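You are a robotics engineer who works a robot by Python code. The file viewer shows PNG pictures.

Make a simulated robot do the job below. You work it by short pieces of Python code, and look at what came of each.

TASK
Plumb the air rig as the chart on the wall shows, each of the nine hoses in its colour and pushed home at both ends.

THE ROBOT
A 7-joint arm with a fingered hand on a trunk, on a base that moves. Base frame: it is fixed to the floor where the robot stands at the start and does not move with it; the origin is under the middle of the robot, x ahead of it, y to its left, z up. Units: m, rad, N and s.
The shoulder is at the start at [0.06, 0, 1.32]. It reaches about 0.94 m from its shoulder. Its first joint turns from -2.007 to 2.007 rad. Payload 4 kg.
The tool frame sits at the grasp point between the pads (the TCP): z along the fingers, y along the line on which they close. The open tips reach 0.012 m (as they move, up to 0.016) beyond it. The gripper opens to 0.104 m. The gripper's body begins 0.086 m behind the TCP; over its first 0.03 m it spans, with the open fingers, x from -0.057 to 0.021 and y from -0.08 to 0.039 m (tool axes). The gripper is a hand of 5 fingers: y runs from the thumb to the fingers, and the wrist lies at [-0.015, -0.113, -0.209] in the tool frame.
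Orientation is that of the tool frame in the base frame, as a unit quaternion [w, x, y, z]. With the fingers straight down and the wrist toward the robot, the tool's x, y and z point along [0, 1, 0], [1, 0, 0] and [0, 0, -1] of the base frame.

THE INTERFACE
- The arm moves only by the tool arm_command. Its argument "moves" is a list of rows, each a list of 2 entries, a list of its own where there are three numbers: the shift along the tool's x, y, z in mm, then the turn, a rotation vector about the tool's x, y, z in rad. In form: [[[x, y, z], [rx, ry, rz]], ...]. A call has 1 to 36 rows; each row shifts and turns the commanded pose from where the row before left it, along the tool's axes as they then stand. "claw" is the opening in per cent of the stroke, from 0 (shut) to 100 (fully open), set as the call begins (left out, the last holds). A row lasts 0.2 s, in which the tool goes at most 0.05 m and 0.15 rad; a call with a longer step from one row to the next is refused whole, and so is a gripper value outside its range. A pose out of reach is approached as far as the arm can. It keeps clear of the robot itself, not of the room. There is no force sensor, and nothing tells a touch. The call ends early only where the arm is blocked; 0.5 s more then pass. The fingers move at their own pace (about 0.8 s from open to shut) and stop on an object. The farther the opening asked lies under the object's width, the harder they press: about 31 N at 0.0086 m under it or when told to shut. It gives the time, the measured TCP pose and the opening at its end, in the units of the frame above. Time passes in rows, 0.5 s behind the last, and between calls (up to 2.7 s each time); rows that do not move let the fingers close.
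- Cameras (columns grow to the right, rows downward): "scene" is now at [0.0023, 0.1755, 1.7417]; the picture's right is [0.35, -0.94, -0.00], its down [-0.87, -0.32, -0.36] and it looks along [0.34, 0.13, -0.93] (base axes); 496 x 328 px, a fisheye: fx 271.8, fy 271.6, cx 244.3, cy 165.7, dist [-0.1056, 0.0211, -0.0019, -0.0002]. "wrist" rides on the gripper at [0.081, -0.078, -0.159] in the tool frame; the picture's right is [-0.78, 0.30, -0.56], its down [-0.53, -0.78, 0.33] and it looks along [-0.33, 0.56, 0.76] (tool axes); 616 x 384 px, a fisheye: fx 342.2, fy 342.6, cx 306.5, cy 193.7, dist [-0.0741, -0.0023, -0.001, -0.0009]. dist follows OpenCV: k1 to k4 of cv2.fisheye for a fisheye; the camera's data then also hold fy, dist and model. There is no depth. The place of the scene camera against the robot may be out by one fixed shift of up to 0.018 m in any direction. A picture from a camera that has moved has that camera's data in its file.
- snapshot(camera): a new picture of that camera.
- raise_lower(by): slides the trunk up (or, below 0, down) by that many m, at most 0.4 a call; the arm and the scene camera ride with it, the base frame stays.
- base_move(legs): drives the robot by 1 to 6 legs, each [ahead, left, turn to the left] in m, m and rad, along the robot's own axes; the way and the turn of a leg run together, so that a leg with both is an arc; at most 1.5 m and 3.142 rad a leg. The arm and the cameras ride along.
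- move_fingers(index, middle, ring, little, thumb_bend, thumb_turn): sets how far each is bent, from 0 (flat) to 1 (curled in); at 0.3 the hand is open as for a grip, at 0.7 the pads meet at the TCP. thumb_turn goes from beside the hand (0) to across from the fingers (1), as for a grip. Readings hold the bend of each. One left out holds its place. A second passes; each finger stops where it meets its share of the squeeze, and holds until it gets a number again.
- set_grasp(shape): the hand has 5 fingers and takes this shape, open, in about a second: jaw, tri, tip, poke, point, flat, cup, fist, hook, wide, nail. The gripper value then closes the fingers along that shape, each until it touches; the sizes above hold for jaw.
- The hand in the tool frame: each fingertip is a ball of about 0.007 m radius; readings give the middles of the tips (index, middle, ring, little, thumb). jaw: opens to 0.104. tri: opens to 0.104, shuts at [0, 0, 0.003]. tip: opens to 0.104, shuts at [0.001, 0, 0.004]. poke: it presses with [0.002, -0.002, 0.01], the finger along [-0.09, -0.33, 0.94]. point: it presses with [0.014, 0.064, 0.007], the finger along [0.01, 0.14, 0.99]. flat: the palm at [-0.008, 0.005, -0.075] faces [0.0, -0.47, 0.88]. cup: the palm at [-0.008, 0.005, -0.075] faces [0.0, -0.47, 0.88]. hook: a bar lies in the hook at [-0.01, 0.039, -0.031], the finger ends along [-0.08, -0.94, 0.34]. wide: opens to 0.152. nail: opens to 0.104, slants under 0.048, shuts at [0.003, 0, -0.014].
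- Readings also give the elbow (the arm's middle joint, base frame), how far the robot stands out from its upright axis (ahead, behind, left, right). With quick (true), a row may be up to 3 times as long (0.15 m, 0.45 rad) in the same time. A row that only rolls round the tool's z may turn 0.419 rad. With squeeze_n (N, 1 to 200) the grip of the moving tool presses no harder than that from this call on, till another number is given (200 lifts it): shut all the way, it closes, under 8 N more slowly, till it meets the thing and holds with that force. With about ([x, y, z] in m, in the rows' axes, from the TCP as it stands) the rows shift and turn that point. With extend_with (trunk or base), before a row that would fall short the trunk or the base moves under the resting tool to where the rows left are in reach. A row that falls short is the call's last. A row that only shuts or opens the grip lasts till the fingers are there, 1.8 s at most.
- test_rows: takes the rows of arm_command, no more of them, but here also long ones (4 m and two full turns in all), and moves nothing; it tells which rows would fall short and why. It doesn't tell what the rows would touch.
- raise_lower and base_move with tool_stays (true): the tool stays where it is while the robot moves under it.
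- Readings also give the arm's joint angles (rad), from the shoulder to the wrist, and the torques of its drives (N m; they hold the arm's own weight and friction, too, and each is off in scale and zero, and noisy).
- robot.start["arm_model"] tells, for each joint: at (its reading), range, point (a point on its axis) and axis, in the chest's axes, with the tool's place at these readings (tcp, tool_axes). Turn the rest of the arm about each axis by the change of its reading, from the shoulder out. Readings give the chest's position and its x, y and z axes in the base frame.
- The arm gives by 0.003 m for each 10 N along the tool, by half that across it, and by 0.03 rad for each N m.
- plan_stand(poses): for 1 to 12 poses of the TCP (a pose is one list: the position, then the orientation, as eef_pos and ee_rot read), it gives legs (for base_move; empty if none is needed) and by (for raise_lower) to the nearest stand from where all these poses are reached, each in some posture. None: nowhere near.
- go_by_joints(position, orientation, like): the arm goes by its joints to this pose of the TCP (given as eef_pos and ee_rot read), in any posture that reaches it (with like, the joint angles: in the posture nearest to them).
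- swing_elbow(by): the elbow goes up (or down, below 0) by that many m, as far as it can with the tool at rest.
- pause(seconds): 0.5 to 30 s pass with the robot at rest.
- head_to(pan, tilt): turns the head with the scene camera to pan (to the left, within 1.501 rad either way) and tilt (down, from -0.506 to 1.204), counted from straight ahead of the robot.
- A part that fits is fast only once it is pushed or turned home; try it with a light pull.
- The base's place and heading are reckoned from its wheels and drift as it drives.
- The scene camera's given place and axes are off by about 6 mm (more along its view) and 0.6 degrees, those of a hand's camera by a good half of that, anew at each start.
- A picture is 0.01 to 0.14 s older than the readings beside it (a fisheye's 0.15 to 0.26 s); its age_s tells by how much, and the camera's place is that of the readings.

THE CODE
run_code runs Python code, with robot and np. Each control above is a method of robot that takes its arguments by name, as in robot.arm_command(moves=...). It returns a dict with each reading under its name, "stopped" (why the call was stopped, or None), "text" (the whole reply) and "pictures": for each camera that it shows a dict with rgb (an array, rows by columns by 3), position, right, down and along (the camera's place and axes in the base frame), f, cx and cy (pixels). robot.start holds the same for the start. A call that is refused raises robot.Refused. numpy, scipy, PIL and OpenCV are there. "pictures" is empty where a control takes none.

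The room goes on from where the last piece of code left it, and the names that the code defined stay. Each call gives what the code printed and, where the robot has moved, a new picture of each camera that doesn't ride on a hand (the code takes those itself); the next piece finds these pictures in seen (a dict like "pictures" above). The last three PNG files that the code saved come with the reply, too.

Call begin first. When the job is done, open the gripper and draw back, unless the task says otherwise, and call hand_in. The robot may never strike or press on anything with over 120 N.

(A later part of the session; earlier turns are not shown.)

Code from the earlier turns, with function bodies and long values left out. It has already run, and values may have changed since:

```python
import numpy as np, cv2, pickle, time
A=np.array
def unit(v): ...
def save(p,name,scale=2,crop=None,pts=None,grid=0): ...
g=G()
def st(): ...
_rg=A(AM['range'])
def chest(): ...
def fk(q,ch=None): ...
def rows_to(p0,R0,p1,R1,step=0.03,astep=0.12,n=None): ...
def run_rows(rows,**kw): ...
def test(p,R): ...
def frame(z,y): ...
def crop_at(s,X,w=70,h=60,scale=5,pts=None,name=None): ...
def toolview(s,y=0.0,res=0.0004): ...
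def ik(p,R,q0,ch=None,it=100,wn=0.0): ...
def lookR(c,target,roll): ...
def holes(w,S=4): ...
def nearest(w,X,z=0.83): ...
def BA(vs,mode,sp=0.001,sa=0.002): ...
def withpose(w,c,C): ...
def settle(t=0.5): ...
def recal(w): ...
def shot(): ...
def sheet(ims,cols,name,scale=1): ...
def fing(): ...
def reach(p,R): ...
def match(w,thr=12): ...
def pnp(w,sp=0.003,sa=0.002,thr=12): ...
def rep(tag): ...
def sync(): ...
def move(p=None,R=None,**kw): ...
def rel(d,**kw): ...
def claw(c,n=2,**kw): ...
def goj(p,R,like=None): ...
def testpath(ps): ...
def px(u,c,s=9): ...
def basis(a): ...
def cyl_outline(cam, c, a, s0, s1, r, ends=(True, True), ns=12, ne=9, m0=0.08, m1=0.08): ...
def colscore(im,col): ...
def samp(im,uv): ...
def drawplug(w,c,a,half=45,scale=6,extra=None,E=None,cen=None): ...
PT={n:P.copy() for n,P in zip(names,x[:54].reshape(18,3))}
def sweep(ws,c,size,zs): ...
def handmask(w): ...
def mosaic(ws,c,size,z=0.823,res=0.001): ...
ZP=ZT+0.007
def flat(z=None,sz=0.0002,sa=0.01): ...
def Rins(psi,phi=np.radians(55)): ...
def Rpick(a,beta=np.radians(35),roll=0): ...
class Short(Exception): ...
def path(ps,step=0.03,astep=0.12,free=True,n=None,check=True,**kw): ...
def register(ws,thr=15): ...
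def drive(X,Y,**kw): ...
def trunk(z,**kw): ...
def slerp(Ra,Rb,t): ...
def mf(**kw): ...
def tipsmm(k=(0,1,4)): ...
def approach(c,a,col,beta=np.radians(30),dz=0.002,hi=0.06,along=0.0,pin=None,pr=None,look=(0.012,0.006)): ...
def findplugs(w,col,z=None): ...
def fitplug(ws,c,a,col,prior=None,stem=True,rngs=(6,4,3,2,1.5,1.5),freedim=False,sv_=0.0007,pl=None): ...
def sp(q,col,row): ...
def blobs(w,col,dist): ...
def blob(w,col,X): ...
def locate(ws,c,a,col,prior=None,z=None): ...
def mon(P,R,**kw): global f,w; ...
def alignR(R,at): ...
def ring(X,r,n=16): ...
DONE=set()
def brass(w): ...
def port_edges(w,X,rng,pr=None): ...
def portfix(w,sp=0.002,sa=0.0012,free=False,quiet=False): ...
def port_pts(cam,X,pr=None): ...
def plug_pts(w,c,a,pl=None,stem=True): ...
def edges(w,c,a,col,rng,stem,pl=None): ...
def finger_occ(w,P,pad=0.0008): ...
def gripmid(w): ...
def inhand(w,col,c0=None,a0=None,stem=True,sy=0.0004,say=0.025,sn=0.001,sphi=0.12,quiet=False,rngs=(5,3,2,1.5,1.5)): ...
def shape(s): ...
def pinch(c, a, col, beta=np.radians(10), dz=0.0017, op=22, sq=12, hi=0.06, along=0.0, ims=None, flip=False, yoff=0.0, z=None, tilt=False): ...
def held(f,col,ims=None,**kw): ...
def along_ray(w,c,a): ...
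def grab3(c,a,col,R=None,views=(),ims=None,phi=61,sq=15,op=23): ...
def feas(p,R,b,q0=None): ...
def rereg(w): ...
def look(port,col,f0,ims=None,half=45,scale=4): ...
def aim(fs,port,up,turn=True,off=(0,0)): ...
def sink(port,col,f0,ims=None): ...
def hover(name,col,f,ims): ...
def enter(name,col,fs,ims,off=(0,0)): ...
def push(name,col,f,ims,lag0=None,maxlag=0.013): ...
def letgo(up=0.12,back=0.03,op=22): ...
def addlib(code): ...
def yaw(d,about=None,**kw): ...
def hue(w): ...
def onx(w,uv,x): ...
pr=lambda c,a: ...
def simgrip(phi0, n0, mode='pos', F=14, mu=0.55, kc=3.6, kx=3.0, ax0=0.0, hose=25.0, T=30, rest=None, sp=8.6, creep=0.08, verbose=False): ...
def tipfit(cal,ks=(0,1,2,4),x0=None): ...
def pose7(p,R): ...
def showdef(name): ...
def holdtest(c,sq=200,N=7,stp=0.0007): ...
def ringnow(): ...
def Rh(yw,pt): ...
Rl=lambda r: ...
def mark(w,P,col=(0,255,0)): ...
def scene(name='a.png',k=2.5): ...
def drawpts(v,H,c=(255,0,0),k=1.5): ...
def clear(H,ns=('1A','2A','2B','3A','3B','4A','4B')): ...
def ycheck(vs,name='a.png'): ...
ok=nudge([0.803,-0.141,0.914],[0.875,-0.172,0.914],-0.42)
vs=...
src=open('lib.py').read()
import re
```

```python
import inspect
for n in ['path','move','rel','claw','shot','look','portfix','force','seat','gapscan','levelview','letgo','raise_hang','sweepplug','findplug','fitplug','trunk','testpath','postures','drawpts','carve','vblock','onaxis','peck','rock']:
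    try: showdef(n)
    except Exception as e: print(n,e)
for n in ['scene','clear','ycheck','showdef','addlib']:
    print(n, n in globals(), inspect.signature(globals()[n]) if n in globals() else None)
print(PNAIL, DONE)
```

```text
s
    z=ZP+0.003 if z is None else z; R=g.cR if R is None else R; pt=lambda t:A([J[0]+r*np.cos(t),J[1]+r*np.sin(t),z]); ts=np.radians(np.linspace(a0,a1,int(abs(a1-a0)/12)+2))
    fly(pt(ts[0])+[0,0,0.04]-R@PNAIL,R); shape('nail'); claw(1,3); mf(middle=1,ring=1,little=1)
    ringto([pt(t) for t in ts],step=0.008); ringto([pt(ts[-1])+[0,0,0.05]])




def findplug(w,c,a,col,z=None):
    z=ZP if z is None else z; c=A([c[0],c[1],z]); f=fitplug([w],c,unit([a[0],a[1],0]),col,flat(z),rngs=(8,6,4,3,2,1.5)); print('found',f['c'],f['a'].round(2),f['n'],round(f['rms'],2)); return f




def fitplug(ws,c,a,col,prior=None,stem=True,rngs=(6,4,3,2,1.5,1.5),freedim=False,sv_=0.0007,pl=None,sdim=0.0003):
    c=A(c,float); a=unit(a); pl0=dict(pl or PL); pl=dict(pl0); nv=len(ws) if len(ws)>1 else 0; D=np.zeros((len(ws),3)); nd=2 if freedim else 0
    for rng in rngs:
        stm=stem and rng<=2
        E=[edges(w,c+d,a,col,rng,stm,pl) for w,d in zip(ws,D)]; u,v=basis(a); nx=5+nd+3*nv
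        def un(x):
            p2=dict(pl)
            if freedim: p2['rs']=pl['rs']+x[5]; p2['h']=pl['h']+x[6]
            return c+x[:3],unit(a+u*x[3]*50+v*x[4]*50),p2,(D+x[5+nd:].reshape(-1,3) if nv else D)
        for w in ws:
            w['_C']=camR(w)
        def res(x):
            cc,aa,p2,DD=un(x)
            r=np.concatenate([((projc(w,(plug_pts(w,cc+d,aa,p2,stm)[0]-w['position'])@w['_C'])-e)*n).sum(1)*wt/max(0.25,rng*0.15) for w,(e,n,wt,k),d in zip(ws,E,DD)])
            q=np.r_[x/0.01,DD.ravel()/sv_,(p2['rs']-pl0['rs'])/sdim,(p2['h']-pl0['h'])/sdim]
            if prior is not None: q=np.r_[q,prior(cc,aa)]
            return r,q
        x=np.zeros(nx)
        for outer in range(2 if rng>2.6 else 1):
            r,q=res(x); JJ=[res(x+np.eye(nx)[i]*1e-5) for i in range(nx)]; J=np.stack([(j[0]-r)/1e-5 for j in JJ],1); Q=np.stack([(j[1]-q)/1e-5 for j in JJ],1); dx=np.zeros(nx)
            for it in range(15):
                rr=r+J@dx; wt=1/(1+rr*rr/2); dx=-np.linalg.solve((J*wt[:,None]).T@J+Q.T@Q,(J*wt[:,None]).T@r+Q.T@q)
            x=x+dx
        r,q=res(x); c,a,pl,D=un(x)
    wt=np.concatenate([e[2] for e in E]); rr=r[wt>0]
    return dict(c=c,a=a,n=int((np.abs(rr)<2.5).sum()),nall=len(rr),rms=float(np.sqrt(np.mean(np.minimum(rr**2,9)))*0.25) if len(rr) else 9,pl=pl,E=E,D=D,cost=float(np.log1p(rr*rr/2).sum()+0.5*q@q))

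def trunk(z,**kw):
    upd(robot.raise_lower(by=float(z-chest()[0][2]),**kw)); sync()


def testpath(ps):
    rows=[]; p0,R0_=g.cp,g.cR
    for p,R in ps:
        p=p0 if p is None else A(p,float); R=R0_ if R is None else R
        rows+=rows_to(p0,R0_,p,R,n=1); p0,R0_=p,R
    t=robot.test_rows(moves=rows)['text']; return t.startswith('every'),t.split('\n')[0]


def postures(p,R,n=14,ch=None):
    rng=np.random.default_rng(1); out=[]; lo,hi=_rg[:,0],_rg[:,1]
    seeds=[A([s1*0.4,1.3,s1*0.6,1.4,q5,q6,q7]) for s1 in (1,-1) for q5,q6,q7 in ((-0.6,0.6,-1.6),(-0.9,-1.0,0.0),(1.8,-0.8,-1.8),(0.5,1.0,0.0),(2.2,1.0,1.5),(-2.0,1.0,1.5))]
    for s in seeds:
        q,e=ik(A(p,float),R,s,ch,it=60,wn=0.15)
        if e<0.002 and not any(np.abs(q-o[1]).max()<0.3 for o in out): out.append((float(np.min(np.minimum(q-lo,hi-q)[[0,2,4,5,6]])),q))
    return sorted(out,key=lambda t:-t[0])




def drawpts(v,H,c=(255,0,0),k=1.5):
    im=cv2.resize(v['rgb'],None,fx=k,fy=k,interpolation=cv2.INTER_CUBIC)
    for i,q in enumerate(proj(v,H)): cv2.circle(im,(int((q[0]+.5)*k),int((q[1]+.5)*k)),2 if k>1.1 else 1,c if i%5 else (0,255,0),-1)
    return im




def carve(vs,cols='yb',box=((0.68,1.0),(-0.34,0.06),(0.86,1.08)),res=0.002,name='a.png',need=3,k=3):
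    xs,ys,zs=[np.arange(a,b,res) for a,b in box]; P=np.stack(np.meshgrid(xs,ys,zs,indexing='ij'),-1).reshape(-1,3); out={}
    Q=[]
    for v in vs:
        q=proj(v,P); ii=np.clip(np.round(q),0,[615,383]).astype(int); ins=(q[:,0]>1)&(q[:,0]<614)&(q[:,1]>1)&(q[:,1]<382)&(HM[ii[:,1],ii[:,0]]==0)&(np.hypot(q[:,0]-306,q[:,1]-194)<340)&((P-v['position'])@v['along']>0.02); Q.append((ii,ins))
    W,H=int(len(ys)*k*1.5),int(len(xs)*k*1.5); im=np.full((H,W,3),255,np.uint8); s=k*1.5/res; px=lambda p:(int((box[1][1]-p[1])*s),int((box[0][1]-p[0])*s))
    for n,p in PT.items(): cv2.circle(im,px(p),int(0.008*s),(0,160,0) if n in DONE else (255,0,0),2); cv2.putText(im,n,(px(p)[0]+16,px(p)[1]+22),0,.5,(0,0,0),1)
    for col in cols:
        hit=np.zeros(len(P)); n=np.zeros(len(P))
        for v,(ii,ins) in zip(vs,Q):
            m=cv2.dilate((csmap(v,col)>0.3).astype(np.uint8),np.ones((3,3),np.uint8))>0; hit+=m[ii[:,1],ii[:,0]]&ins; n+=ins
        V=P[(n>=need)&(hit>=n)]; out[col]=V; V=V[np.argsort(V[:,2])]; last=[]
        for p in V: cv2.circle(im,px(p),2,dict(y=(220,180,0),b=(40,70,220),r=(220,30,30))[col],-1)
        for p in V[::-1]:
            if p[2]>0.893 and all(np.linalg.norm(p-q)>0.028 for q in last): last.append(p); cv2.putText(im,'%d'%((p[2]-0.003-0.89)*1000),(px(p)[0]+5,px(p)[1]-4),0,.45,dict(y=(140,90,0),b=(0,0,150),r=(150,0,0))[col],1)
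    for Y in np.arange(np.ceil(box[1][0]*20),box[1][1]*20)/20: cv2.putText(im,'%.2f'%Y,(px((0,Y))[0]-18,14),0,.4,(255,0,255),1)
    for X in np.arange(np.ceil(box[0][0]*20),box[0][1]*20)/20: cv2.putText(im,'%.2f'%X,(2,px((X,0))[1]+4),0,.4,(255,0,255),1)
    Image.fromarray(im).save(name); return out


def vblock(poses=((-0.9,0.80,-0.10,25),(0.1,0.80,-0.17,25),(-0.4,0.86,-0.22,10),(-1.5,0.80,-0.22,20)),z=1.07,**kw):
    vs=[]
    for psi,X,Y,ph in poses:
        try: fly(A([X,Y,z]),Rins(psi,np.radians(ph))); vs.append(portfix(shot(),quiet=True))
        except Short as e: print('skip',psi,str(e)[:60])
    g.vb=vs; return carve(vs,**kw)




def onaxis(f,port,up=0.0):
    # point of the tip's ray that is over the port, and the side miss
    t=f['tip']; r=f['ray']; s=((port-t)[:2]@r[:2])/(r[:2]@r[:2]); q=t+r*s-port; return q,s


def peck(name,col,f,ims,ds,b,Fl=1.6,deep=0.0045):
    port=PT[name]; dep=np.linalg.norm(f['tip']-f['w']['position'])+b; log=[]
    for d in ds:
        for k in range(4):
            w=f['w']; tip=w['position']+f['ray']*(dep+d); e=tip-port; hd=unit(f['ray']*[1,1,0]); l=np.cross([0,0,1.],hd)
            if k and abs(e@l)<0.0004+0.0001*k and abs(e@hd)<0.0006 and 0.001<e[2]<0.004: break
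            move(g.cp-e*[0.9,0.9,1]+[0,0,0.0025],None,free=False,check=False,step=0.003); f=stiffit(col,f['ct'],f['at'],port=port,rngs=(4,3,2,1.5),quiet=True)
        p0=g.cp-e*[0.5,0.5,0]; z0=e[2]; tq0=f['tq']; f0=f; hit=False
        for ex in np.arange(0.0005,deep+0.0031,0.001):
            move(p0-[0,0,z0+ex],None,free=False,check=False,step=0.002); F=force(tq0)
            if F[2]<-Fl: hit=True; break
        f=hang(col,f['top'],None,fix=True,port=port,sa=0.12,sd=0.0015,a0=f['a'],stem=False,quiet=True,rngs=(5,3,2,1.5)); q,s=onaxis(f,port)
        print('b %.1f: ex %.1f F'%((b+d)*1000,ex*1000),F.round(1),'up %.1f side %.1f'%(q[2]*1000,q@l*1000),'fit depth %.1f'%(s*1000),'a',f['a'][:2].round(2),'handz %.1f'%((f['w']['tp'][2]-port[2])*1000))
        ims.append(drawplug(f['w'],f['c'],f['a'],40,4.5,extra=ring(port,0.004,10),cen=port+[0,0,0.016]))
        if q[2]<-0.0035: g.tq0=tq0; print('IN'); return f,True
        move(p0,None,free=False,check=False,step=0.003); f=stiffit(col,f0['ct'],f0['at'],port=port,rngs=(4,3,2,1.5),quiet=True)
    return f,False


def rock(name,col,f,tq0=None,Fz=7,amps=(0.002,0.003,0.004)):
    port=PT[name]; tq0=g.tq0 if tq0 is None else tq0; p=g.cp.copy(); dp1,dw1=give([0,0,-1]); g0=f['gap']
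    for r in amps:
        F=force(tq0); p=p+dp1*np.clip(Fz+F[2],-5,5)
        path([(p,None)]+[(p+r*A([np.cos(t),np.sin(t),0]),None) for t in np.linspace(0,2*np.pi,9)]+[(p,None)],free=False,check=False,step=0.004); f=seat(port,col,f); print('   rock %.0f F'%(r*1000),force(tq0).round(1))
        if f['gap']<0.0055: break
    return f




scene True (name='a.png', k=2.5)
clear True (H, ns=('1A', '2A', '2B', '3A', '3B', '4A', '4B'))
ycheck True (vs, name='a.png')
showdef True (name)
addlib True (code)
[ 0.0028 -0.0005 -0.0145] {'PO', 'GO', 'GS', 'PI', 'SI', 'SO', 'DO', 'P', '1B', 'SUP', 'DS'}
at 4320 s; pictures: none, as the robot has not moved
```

```python
for n in ['findhang','linkinfo','hangpose','hang','hangalign','descend','enter4','pushhose']:
    showdef(n)
```

```text
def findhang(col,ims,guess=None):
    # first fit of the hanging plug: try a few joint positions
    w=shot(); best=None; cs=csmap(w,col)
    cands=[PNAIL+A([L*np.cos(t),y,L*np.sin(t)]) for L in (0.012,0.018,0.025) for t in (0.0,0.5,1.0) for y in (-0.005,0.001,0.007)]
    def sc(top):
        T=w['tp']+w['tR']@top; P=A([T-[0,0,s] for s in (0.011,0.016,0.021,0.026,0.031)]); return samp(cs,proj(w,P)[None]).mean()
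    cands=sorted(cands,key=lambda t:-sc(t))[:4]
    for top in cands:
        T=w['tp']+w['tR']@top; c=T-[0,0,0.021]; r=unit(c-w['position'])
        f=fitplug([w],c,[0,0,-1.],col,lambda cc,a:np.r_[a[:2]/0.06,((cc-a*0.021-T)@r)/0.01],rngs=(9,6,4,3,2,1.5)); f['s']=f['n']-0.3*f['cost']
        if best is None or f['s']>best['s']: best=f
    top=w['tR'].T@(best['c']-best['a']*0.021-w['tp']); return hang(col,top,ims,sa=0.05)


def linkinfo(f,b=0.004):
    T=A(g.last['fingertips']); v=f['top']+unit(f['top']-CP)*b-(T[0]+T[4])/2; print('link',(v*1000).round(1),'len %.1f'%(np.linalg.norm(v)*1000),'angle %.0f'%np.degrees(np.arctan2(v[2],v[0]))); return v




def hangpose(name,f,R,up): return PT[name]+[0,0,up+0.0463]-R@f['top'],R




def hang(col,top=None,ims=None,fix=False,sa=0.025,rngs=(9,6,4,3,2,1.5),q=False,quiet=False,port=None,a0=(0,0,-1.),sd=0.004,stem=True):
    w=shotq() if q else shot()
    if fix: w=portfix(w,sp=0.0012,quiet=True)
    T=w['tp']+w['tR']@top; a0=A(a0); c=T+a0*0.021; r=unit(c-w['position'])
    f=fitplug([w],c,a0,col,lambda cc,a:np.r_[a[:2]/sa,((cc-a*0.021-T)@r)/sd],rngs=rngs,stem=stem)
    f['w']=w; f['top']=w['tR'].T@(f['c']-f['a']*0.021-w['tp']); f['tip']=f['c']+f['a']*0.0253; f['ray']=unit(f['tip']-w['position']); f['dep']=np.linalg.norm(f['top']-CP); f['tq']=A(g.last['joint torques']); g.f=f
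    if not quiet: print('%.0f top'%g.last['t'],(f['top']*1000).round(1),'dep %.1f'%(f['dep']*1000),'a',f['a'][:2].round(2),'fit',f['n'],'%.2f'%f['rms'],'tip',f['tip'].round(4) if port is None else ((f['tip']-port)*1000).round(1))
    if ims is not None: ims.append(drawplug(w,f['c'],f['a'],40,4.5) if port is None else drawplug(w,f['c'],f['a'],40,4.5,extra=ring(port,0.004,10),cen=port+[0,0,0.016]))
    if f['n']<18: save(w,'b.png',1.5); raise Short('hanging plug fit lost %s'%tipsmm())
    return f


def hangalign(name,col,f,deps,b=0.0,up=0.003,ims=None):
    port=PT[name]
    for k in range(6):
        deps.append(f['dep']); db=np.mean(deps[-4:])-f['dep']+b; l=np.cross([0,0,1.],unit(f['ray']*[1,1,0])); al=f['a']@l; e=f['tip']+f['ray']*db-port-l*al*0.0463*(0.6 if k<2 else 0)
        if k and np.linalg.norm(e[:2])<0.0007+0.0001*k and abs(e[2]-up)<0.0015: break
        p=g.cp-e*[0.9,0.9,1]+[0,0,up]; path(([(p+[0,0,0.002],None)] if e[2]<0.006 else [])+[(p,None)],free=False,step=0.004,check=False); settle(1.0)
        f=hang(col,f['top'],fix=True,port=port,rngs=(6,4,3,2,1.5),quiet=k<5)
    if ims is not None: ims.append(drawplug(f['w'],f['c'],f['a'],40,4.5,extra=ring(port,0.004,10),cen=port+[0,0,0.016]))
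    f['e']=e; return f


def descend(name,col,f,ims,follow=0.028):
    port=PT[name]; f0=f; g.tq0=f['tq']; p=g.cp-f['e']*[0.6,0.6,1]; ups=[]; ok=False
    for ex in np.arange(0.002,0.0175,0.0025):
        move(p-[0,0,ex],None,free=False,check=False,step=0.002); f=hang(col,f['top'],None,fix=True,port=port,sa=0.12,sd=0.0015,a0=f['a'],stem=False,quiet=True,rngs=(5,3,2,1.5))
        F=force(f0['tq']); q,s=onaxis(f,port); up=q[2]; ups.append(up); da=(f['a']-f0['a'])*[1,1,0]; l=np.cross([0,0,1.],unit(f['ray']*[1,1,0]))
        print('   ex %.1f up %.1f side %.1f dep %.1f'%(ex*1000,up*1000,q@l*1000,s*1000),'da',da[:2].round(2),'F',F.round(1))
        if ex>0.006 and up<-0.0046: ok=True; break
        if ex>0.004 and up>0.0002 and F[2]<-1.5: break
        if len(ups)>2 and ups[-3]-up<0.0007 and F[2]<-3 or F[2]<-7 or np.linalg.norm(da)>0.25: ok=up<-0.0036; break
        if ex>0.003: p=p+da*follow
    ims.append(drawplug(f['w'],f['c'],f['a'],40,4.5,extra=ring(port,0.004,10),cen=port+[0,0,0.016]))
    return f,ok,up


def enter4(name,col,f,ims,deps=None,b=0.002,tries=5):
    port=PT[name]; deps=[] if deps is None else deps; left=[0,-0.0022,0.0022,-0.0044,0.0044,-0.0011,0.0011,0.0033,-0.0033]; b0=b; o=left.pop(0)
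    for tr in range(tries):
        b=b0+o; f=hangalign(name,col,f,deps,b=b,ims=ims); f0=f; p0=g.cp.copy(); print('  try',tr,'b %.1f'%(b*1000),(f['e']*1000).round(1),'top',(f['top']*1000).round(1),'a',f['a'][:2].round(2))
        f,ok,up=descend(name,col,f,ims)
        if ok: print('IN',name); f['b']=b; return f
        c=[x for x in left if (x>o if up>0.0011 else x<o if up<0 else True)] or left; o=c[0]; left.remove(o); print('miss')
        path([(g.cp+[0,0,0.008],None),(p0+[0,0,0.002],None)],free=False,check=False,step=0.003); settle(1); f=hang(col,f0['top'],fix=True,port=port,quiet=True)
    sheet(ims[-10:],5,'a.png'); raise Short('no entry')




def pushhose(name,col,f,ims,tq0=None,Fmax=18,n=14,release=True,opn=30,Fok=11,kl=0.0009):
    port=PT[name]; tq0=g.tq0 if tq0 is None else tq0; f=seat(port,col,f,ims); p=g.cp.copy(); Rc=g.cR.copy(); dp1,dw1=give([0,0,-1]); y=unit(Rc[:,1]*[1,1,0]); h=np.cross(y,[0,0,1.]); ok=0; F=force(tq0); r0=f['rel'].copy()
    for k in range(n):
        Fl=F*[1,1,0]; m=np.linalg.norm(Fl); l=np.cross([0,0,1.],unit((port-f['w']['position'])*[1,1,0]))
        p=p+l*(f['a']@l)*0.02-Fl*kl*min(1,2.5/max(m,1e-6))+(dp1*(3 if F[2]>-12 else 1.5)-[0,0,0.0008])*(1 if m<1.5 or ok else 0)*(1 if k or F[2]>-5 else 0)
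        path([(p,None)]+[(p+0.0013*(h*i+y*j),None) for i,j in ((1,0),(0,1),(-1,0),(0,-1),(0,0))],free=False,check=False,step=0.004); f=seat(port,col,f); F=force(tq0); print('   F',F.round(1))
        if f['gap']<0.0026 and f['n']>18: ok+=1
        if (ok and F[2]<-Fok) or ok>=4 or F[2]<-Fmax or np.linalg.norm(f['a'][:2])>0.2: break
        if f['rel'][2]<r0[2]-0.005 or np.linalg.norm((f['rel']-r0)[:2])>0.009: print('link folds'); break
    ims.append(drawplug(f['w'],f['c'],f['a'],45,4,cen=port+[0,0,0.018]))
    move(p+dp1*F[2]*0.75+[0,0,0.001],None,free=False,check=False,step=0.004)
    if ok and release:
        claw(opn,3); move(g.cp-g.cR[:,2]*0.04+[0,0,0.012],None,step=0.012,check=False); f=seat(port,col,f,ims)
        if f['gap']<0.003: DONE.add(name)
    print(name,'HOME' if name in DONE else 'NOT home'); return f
at 4320 s; pictures: none, as the robot has not moved
```

```python
for n in ['stiffit','stiffpose','align5','enter5','raise_hang','seat','letgo','ringto','force']:
    showdef(n)
```

```text
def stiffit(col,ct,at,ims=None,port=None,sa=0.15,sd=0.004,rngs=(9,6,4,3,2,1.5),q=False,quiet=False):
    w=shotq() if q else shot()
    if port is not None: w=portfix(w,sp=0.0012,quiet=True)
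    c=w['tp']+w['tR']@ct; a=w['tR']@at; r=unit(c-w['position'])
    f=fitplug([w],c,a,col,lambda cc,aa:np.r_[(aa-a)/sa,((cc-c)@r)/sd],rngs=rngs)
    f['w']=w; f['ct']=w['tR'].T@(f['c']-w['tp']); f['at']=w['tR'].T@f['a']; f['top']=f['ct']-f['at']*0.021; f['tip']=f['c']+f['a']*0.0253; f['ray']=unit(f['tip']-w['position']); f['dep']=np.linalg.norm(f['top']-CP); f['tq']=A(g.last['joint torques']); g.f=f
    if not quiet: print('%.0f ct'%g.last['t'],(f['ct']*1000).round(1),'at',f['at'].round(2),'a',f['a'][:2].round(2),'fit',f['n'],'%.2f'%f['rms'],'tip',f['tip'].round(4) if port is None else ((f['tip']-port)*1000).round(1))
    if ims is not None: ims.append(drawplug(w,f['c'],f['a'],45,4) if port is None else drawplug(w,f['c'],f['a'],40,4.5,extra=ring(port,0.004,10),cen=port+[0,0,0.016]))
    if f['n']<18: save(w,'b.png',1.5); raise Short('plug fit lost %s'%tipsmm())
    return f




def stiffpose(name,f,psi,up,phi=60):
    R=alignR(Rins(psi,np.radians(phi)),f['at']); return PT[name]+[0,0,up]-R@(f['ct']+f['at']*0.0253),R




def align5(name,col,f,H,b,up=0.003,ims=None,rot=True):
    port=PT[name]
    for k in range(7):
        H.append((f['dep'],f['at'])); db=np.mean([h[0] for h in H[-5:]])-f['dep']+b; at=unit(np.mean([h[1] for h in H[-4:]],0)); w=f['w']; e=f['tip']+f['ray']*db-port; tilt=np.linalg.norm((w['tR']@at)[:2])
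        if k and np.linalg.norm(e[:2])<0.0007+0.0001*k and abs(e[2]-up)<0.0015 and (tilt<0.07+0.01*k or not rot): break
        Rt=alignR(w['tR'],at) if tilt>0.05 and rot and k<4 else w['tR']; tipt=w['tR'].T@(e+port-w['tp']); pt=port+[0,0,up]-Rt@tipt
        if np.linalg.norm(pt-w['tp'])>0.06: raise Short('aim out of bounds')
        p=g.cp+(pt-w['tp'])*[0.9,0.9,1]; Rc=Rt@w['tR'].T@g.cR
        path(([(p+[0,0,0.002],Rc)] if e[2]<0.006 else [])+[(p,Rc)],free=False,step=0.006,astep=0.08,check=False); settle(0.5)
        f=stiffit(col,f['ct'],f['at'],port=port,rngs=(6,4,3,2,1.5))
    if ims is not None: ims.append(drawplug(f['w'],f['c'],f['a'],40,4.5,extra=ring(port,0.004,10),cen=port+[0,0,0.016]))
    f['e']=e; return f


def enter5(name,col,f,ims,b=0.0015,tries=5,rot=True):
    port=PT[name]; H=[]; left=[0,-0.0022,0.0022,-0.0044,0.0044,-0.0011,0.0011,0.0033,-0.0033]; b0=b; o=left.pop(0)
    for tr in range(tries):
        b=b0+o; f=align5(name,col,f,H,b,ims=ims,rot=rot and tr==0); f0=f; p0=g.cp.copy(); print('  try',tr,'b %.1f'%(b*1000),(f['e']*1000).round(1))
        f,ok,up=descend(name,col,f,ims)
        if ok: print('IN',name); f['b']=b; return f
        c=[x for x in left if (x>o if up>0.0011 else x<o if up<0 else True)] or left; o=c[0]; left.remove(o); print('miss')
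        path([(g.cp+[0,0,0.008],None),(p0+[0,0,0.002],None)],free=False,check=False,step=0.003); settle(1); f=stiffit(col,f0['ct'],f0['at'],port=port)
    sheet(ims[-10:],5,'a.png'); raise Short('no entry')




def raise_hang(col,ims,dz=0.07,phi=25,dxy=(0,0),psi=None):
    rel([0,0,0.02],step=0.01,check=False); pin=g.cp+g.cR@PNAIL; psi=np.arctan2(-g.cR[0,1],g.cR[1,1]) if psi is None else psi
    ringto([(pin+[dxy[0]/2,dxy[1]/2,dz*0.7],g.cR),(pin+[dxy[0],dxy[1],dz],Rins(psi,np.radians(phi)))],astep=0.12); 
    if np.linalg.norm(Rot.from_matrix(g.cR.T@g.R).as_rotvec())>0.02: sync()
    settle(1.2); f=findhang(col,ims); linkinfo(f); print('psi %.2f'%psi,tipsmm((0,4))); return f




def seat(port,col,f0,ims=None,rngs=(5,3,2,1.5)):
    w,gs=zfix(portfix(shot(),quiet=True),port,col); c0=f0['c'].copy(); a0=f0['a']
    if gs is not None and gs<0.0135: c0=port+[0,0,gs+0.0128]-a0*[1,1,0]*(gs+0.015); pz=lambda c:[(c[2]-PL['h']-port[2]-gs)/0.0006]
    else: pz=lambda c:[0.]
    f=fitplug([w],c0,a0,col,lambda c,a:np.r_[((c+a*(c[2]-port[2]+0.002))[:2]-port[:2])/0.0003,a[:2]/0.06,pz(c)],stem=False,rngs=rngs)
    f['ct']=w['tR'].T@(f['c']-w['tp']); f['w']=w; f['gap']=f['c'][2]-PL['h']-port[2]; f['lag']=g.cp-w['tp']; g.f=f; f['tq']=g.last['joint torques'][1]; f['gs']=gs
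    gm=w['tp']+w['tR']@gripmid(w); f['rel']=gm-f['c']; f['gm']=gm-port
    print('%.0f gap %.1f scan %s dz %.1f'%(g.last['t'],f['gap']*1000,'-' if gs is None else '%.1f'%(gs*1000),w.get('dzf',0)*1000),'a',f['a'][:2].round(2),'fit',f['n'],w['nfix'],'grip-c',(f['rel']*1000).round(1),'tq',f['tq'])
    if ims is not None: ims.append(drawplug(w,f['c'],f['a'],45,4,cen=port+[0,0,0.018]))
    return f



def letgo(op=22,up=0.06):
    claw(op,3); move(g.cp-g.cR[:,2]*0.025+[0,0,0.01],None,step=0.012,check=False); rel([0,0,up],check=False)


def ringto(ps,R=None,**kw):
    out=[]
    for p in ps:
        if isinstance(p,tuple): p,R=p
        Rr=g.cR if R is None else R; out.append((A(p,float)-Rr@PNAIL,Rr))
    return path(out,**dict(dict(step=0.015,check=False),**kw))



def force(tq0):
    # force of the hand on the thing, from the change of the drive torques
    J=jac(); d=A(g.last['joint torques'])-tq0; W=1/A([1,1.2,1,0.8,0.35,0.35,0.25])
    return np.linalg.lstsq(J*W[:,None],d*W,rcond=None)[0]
at 4320 s; pictures: none, as the robot has not moved
```

```python
for n in ['path','move','rel','claw','shot','portfix','levelview']:
    showdef(n)
scene('a.png')
print(g.cp,chest()[0])
```

```text
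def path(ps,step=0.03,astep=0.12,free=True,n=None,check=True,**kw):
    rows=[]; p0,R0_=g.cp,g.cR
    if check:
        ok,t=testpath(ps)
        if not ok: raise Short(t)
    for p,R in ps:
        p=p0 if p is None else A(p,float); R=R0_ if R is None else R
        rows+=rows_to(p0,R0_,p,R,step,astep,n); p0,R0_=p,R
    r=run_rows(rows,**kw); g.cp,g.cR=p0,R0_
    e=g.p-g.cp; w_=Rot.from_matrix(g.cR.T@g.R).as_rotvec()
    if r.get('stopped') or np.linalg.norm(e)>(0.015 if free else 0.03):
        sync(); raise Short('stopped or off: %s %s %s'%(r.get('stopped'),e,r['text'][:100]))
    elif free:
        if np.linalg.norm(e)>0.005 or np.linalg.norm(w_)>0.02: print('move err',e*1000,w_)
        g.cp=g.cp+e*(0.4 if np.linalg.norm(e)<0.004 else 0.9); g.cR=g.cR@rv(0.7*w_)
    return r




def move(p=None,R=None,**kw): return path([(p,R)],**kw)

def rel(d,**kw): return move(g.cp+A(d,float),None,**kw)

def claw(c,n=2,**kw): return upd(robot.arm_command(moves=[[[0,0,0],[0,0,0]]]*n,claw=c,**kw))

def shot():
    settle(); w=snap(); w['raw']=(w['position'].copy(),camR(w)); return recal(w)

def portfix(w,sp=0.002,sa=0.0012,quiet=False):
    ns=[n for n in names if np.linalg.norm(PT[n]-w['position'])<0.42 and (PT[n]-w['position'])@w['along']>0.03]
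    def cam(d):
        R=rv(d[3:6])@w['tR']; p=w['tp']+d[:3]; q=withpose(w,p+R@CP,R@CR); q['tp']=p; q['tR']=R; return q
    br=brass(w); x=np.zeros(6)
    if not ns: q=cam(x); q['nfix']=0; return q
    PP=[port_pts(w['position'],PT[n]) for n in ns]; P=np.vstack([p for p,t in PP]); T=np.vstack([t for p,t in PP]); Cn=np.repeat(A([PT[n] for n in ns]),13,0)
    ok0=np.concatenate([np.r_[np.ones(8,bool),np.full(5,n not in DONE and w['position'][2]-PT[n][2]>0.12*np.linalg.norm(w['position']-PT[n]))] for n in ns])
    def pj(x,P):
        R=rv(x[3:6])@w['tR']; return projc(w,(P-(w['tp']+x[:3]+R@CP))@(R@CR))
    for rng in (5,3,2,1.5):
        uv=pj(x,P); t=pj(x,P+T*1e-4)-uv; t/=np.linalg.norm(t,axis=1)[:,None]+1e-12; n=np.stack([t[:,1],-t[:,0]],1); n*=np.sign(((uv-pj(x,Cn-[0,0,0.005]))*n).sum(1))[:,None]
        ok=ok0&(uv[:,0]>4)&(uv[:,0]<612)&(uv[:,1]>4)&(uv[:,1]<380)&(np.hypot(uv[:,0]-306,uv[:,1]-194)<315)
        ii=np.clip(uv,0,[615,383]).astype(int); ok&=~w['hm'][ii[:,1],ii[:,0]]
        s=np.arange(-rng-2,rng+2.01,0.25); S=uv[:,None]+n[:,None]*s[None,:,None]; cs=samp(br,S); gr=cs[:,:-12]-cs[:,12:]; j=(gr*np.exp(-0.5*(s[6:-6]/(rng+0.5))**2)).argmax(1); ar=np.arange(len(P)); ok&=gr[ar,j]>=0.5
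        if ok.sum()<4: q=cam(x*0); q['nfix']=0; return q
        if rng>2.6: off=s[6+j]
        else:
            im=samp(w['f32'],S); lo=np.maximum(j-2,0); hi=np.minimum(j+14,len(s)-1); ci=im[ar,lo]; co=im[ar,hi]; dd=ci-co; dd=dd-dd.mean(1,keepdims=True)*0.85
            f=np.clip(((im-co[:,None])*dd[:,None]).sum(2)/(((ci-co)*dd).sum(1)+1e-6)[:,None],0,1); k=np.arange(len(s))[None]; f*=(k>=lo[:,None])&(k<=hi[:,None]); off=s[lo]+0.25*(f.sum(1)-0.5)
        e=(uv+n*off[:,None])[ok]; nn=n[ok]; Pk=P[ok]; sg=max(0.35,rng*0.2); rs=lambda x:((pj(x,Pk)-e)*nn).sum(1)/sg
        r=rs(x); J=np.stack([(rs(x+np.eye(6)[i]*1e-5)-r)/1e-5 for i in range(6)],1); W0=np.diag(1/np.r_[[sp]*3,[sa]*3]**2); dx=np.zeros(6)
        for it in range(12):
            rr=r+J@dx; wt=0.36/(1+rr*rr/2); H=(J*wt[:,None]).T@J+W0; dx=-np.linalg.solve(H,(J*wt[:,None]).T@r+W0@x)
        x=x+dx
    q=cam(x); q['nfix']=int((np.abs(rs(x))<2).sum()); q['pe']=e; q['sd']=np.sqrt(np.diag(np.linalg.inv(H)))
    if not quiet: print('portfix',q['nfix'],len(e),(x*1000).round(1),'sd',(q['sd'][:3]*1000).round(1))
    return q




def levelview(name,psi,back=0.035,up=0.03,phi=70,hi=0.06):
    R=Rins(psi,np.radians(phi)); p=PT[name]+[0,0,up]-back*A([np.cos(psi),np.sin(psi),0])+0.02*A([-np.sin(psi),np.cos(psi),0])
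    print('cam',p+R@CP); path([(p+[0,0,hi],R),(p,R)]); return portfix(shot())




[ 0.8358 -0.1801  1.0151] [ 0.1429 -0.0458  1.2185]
at 4320 s; pictures: a.png
```

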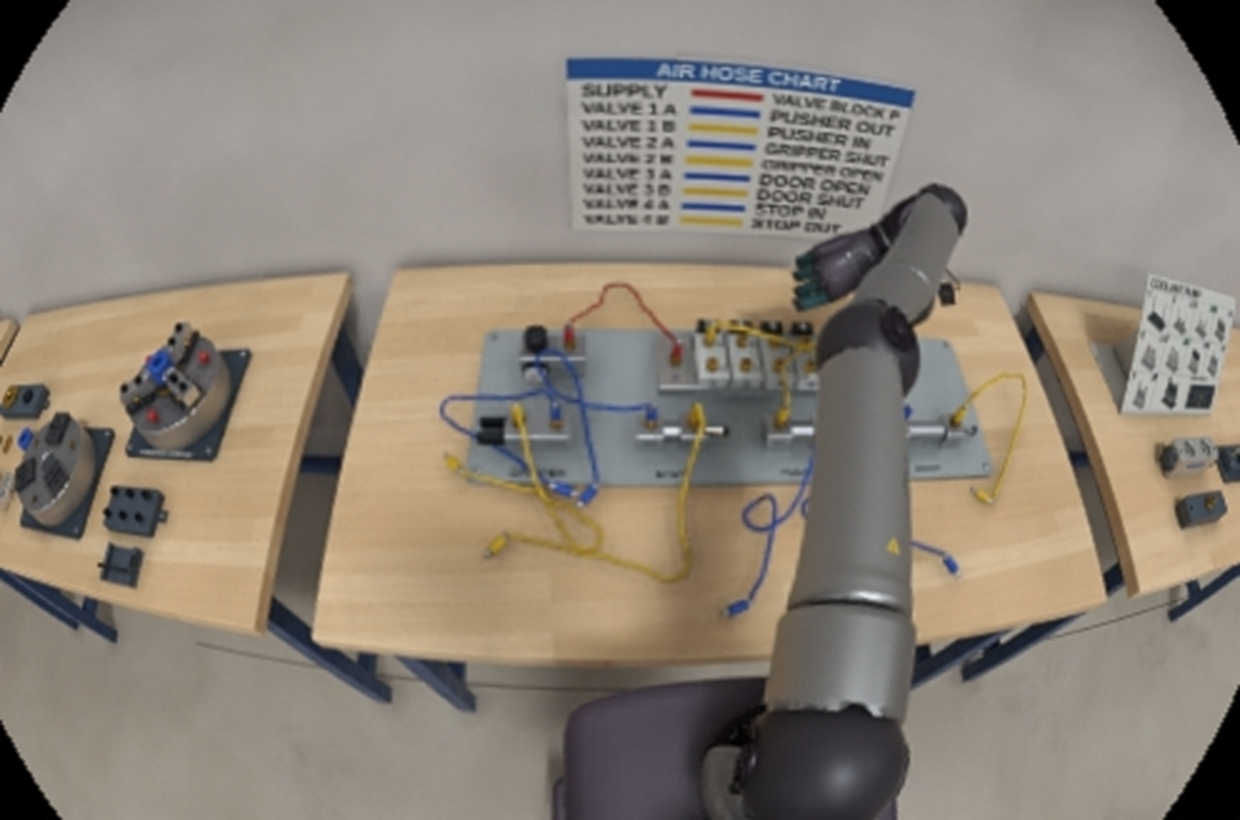

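```python
showdef('ik'); showdef('chest')
ch0=chest()
def feas(p,R,XY,z=1.22):
    ch=(A([XY[0],XY[1],z]),ch0[1]); ps=postures(A(p,float)-R@PNAIL,R,ch=ch); return ps
Rp=Rins(1.2,np.radians(-25)); Rp2=Rins(1.2,np.radians(-15))
for XY in ((0.14,-0.25),(0.14,-0.35),(0.14,-0.45),(0.08,-0.35),(0.08,-0.45),(0.14,-0.55)):
    o=[]
    for p,R in (([0.485,-0.365,0.827],Rp),([0.485,-0.365,0.827],Rp2),(PT['3A']+[0,0,0.06],Rins(-0.3,1.0)),(PT['3A']+[0,0,0.06],Rins(0.3,1.0)),(PT['3A']+[0,0,0.06],Rins(0.8,1.0))):
        ps=feas(p,R,XY); o.append([round(m,2) for m,q in ps[:2]])
    print(XY,o)
```

```text
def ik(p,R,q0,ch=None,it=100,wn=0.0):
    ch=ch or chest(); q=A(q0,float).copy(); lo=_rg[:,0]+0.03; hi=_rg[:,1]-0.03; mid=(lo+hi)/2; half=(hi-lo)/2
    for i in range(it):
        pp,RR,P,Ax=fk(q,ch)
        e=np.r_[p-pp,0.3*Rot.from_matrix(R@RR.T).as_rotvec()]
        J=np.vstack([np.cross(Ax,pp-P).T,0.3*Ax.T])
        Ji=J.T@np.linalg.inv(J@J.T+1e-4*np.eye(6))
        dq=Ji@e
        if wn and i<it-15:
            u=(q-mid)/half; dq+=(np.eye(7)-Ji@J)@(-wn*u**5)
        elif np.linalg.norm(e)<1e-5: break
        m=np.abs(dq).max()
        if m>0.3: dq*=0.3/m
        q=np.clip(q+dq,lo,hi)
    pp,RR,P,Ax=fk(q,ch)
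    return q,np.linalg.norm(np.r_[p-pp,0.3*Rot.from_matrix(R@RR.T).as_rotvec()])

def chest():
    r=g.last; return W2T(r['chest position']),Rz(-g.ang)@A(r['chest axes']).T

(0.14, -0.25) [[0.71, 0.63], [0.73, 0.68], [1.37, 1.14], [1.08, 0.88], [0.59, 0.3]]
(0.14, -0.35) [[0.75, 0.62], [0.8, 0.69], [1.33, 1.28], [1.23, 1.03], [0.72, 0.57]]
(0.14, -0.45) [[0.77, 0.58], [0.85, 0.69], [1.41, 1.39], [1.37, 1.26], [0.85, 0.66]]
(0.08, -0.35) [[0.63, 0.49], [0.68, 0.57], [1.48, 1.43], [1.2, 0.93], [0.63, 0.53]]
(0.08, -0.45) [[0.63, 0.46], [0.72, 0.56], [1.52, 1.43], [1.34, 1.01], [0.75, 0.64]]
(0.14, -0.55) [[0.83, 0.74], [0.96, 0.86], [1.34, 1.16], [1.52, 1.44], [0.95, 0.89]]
at 4320 s; pictures: none, as the robot has not moved
```

```python
fly(A([0.76,-0.10,1.10]),Rins(-0.2,0.3)); drive(0.14,-0.42); ws=reg3()
print(g.q.round(2))
wa=look_top([0.53,-0.30],size=(0.45,0.32),psi=0.0,h=0.30,res=0.0005)
```

```text
chest [ 0.141  -0.4248  1.2226]
register [6, 4, 6] [ 1.3 10.6  0.1 -0.8] cost 19.7
register [6, 4, 6] [-0.   0.   0.  -0.2] cost 19.7
[-1.15  1.14 -1.36  1.75 -1.81 -0.63  2.49]
at 4339 s; pictures: scene, a.png, b.png
```

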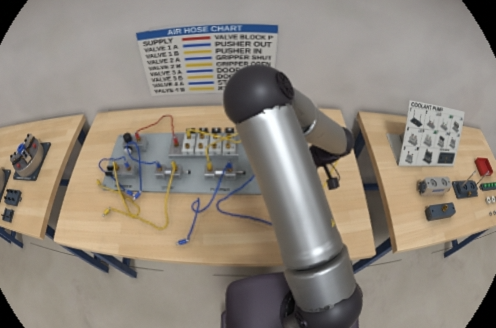

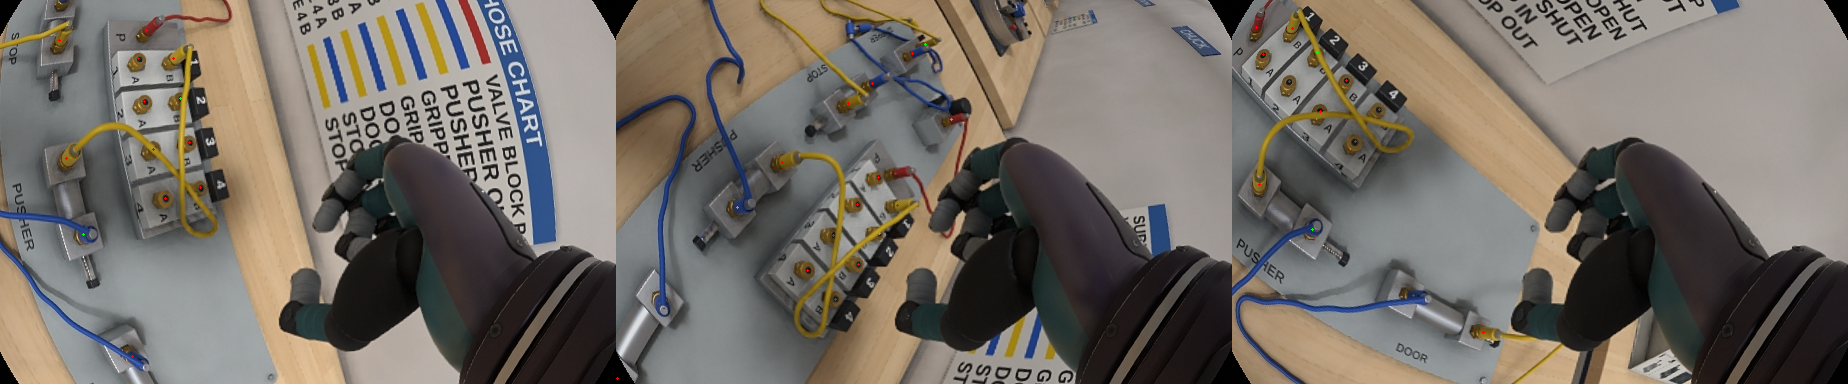

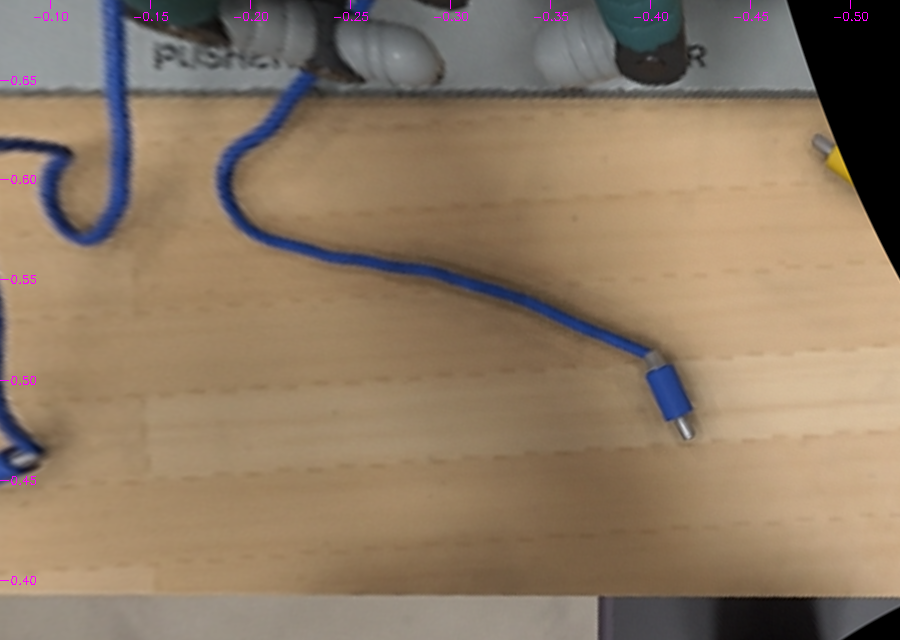

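```python
R=Rins(1.15,0); goodpose(A([0.53,-0.37,1.03]),R)
wa=look_top([0.505,-0.40],size=(0.2,0.16),psi=1.15,h=0.23,res=0.0003,name='a.png')
hp,d=flatgrab(wa,[0.494,-0.409],[-0.92,-0.38],'b',L=0.0115)
print(g.q.round(2))
```

```text
posture [-0.37  0.69 -0.44  1.78 -2.65 -1.4   0.09]
found [ 0.4938 -0.4096  0.8274] [-0.91 -0.42  0.  ] 55 0.19
kink 48 d [-0.29 -0.96  0.  ] psi 1.27 hp [ 0.5162 -0.3898  0.8273]
[-0.29  1.08 -0.38  1.52 -2.54 -1.29  0.04]
at 4343 s; pictures: scene, a.png, b.png
```

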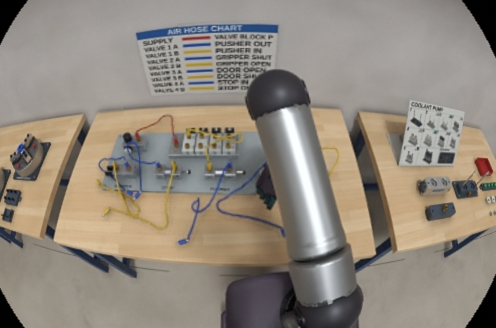

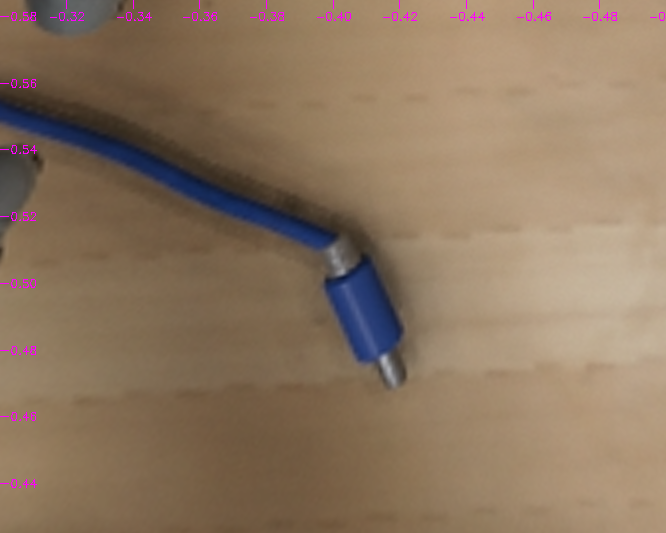

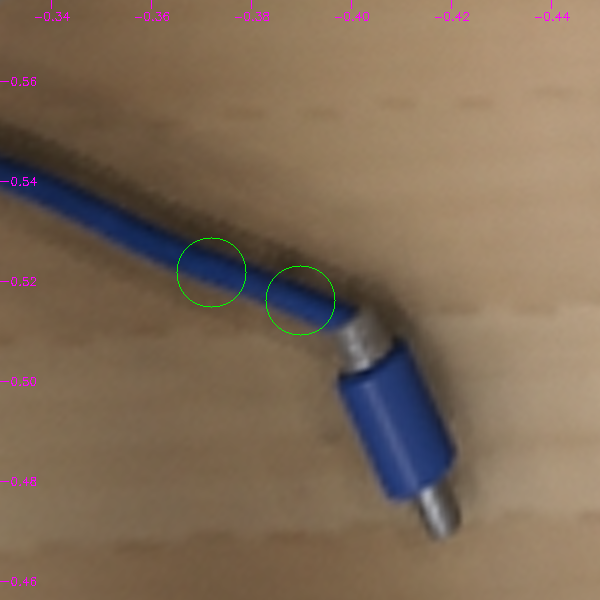

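```python
print(_rg.round(2))
d=unit(A([-0.33,-0.94,0])); hp=A([0.5158,-0.3900,ZP]); R=Rpick(d,np.radians(25)); 
P=lambda p,R:(A(p,float)-R@PNAIL,R)
for psi in (0.8,0.3,-0.2):
    print(psi,testpath([P(hp+[0,0,0.06],R),P(hp,R),P(hp+[0,0,0.05],R),P(hp+[0.02,0.03,0.1],Rins(1.2,0.5)),P([0.66,-0.27,1.02],Rins(psi,0.7)),P(PT['3A']+[0,0,0.1],Rins(psi,1.0)),P(PT['3A']+[0,0,0.04],Rins(psi,1.0))]))
for m,q in postures(hp-R@PNAIL,R): print(round(m,2),q.round(2))
```

```text
[[-1.95  1.95]
 [-0.31  2.71]
 [-2.57  2.57]
 [ 0.03  2.65]
 [-2.86  2.86]
 [-2.01  2.01]
 [-3.    3.  ]]
0.8 (True, 'every row is in reach')
0.3 (True, 'every row is in reach')
-0.2 (True, 'every row is in reach')
0.7 [ 0.3   1.44  0.66  1.49 -0.73  1.31 -1.99]
0.55 [-0.8   1.58 -0.88  1.49 -2.18 -1.46  0.03]
0.54 [ 0.45  1.58  0.89  1.49  2.17 -1.46  1.29]
at 4343 s; pictures: scene
```

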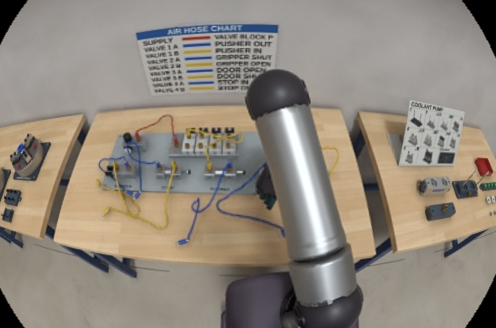

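```python
R=npinch(hp,d,beta=25,op=16); print(pinched())
rel([0,0,0.02],step=0.01,check=False); w=shot(); sheet([g.wpre['rgb'],w['rgb']],2,'a.png'); print(tipsmm(),pinched())
```

```text
touch after 10 mm, F -2.6, z 0.8141
npinch gap 18.4 [[3.7, 3.3, -12.8], [-9.1, -4.7, -47.3], [2.5, -15.1, -15.0]]
True
[[4.0, 2.9, -12.8], [-8.9, -1.9, -58.9], [2.2, -11.7, -15.3]] True
at 4355 s; pictures: scene, a.png
```

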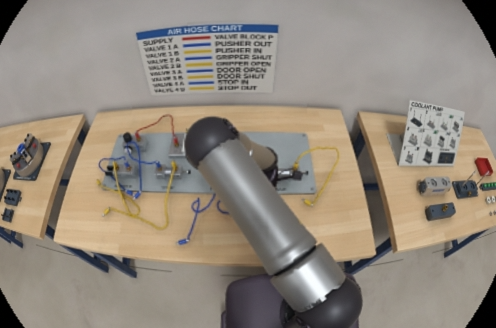

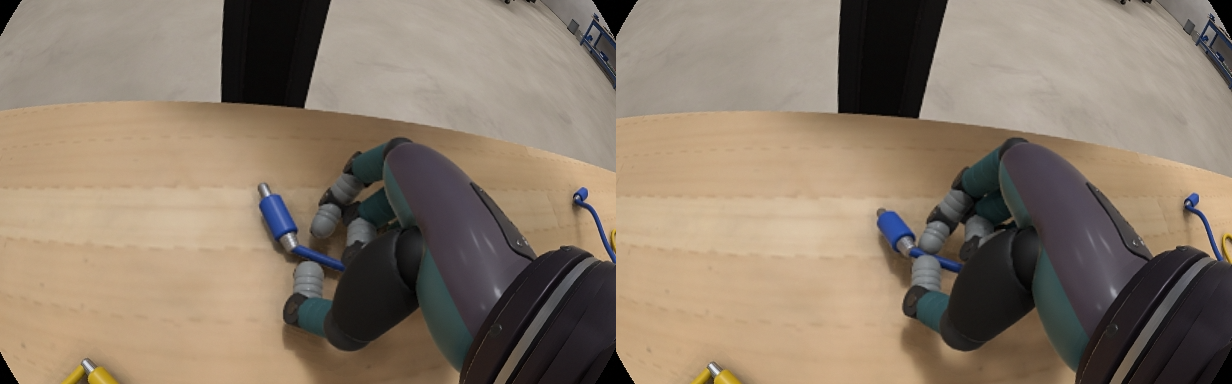

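```python
ims=[]; col='b'
try:
    f=raise_hang(col,ims,dz=0.09,phi=30,dxy=(0.03,0.02))
except Short as e: print(e)
w=shot(); save(w,'b.png',1.5); 
if ims: sheet(ims,3,'a.png')
print(g.q.round(2))
```

```text
4363 top [11.1 -5.2 -9.5] dep 187.0 a [-0.27  0.  ] fit 57 0.14 tip [ 0.5349 -0.377   0.9026]
link [6.5 0.9 7.9] len 10.2 angle 51
psi 1.23 [[4.0, 2.9, -12.8], [2.2, -11.7, -15.3]]
[-0.18  0.94 -0.43  1.79 -2.29 -1.36 -0.64]
at 4364 s; pictures: scene, b.png, a.png
```

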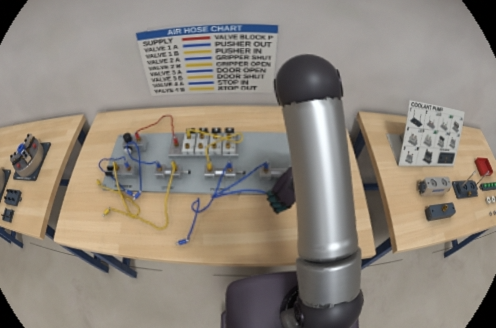

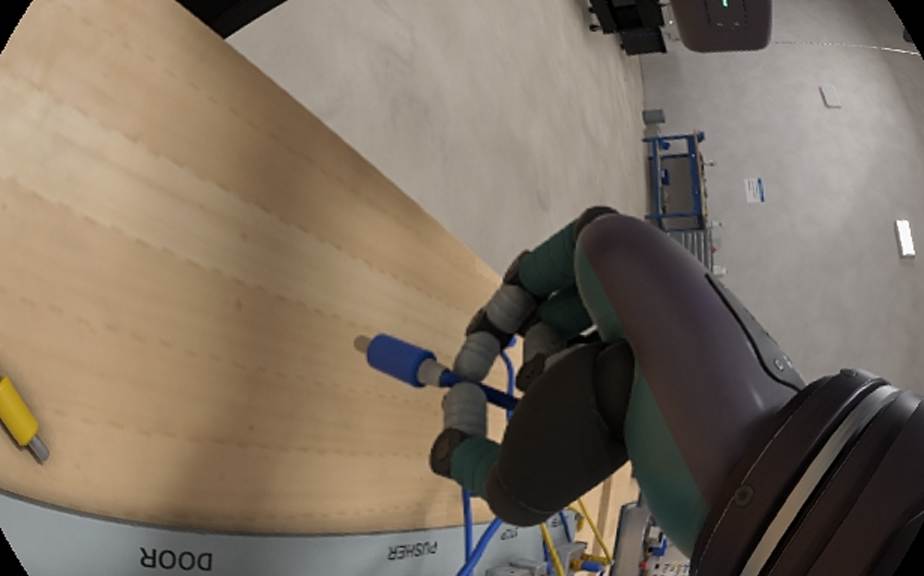

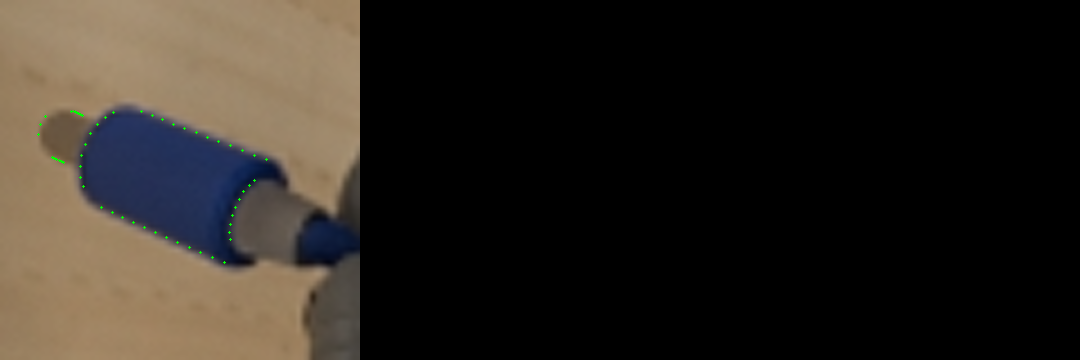

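```python
ok=softto([([0.60,-0.31,1.00],Rins(1.1,np.radians(42))),([0.70,-0.235,1.035],Rins(1.0,np.radians(50)))]); print(ok,pinched())
settle(1); w=shot(); save(w,'b.png',1.5); scene('a.png',2)
```

```text
True True
at 4379 s; pictures: scene, b.png, a.png
```

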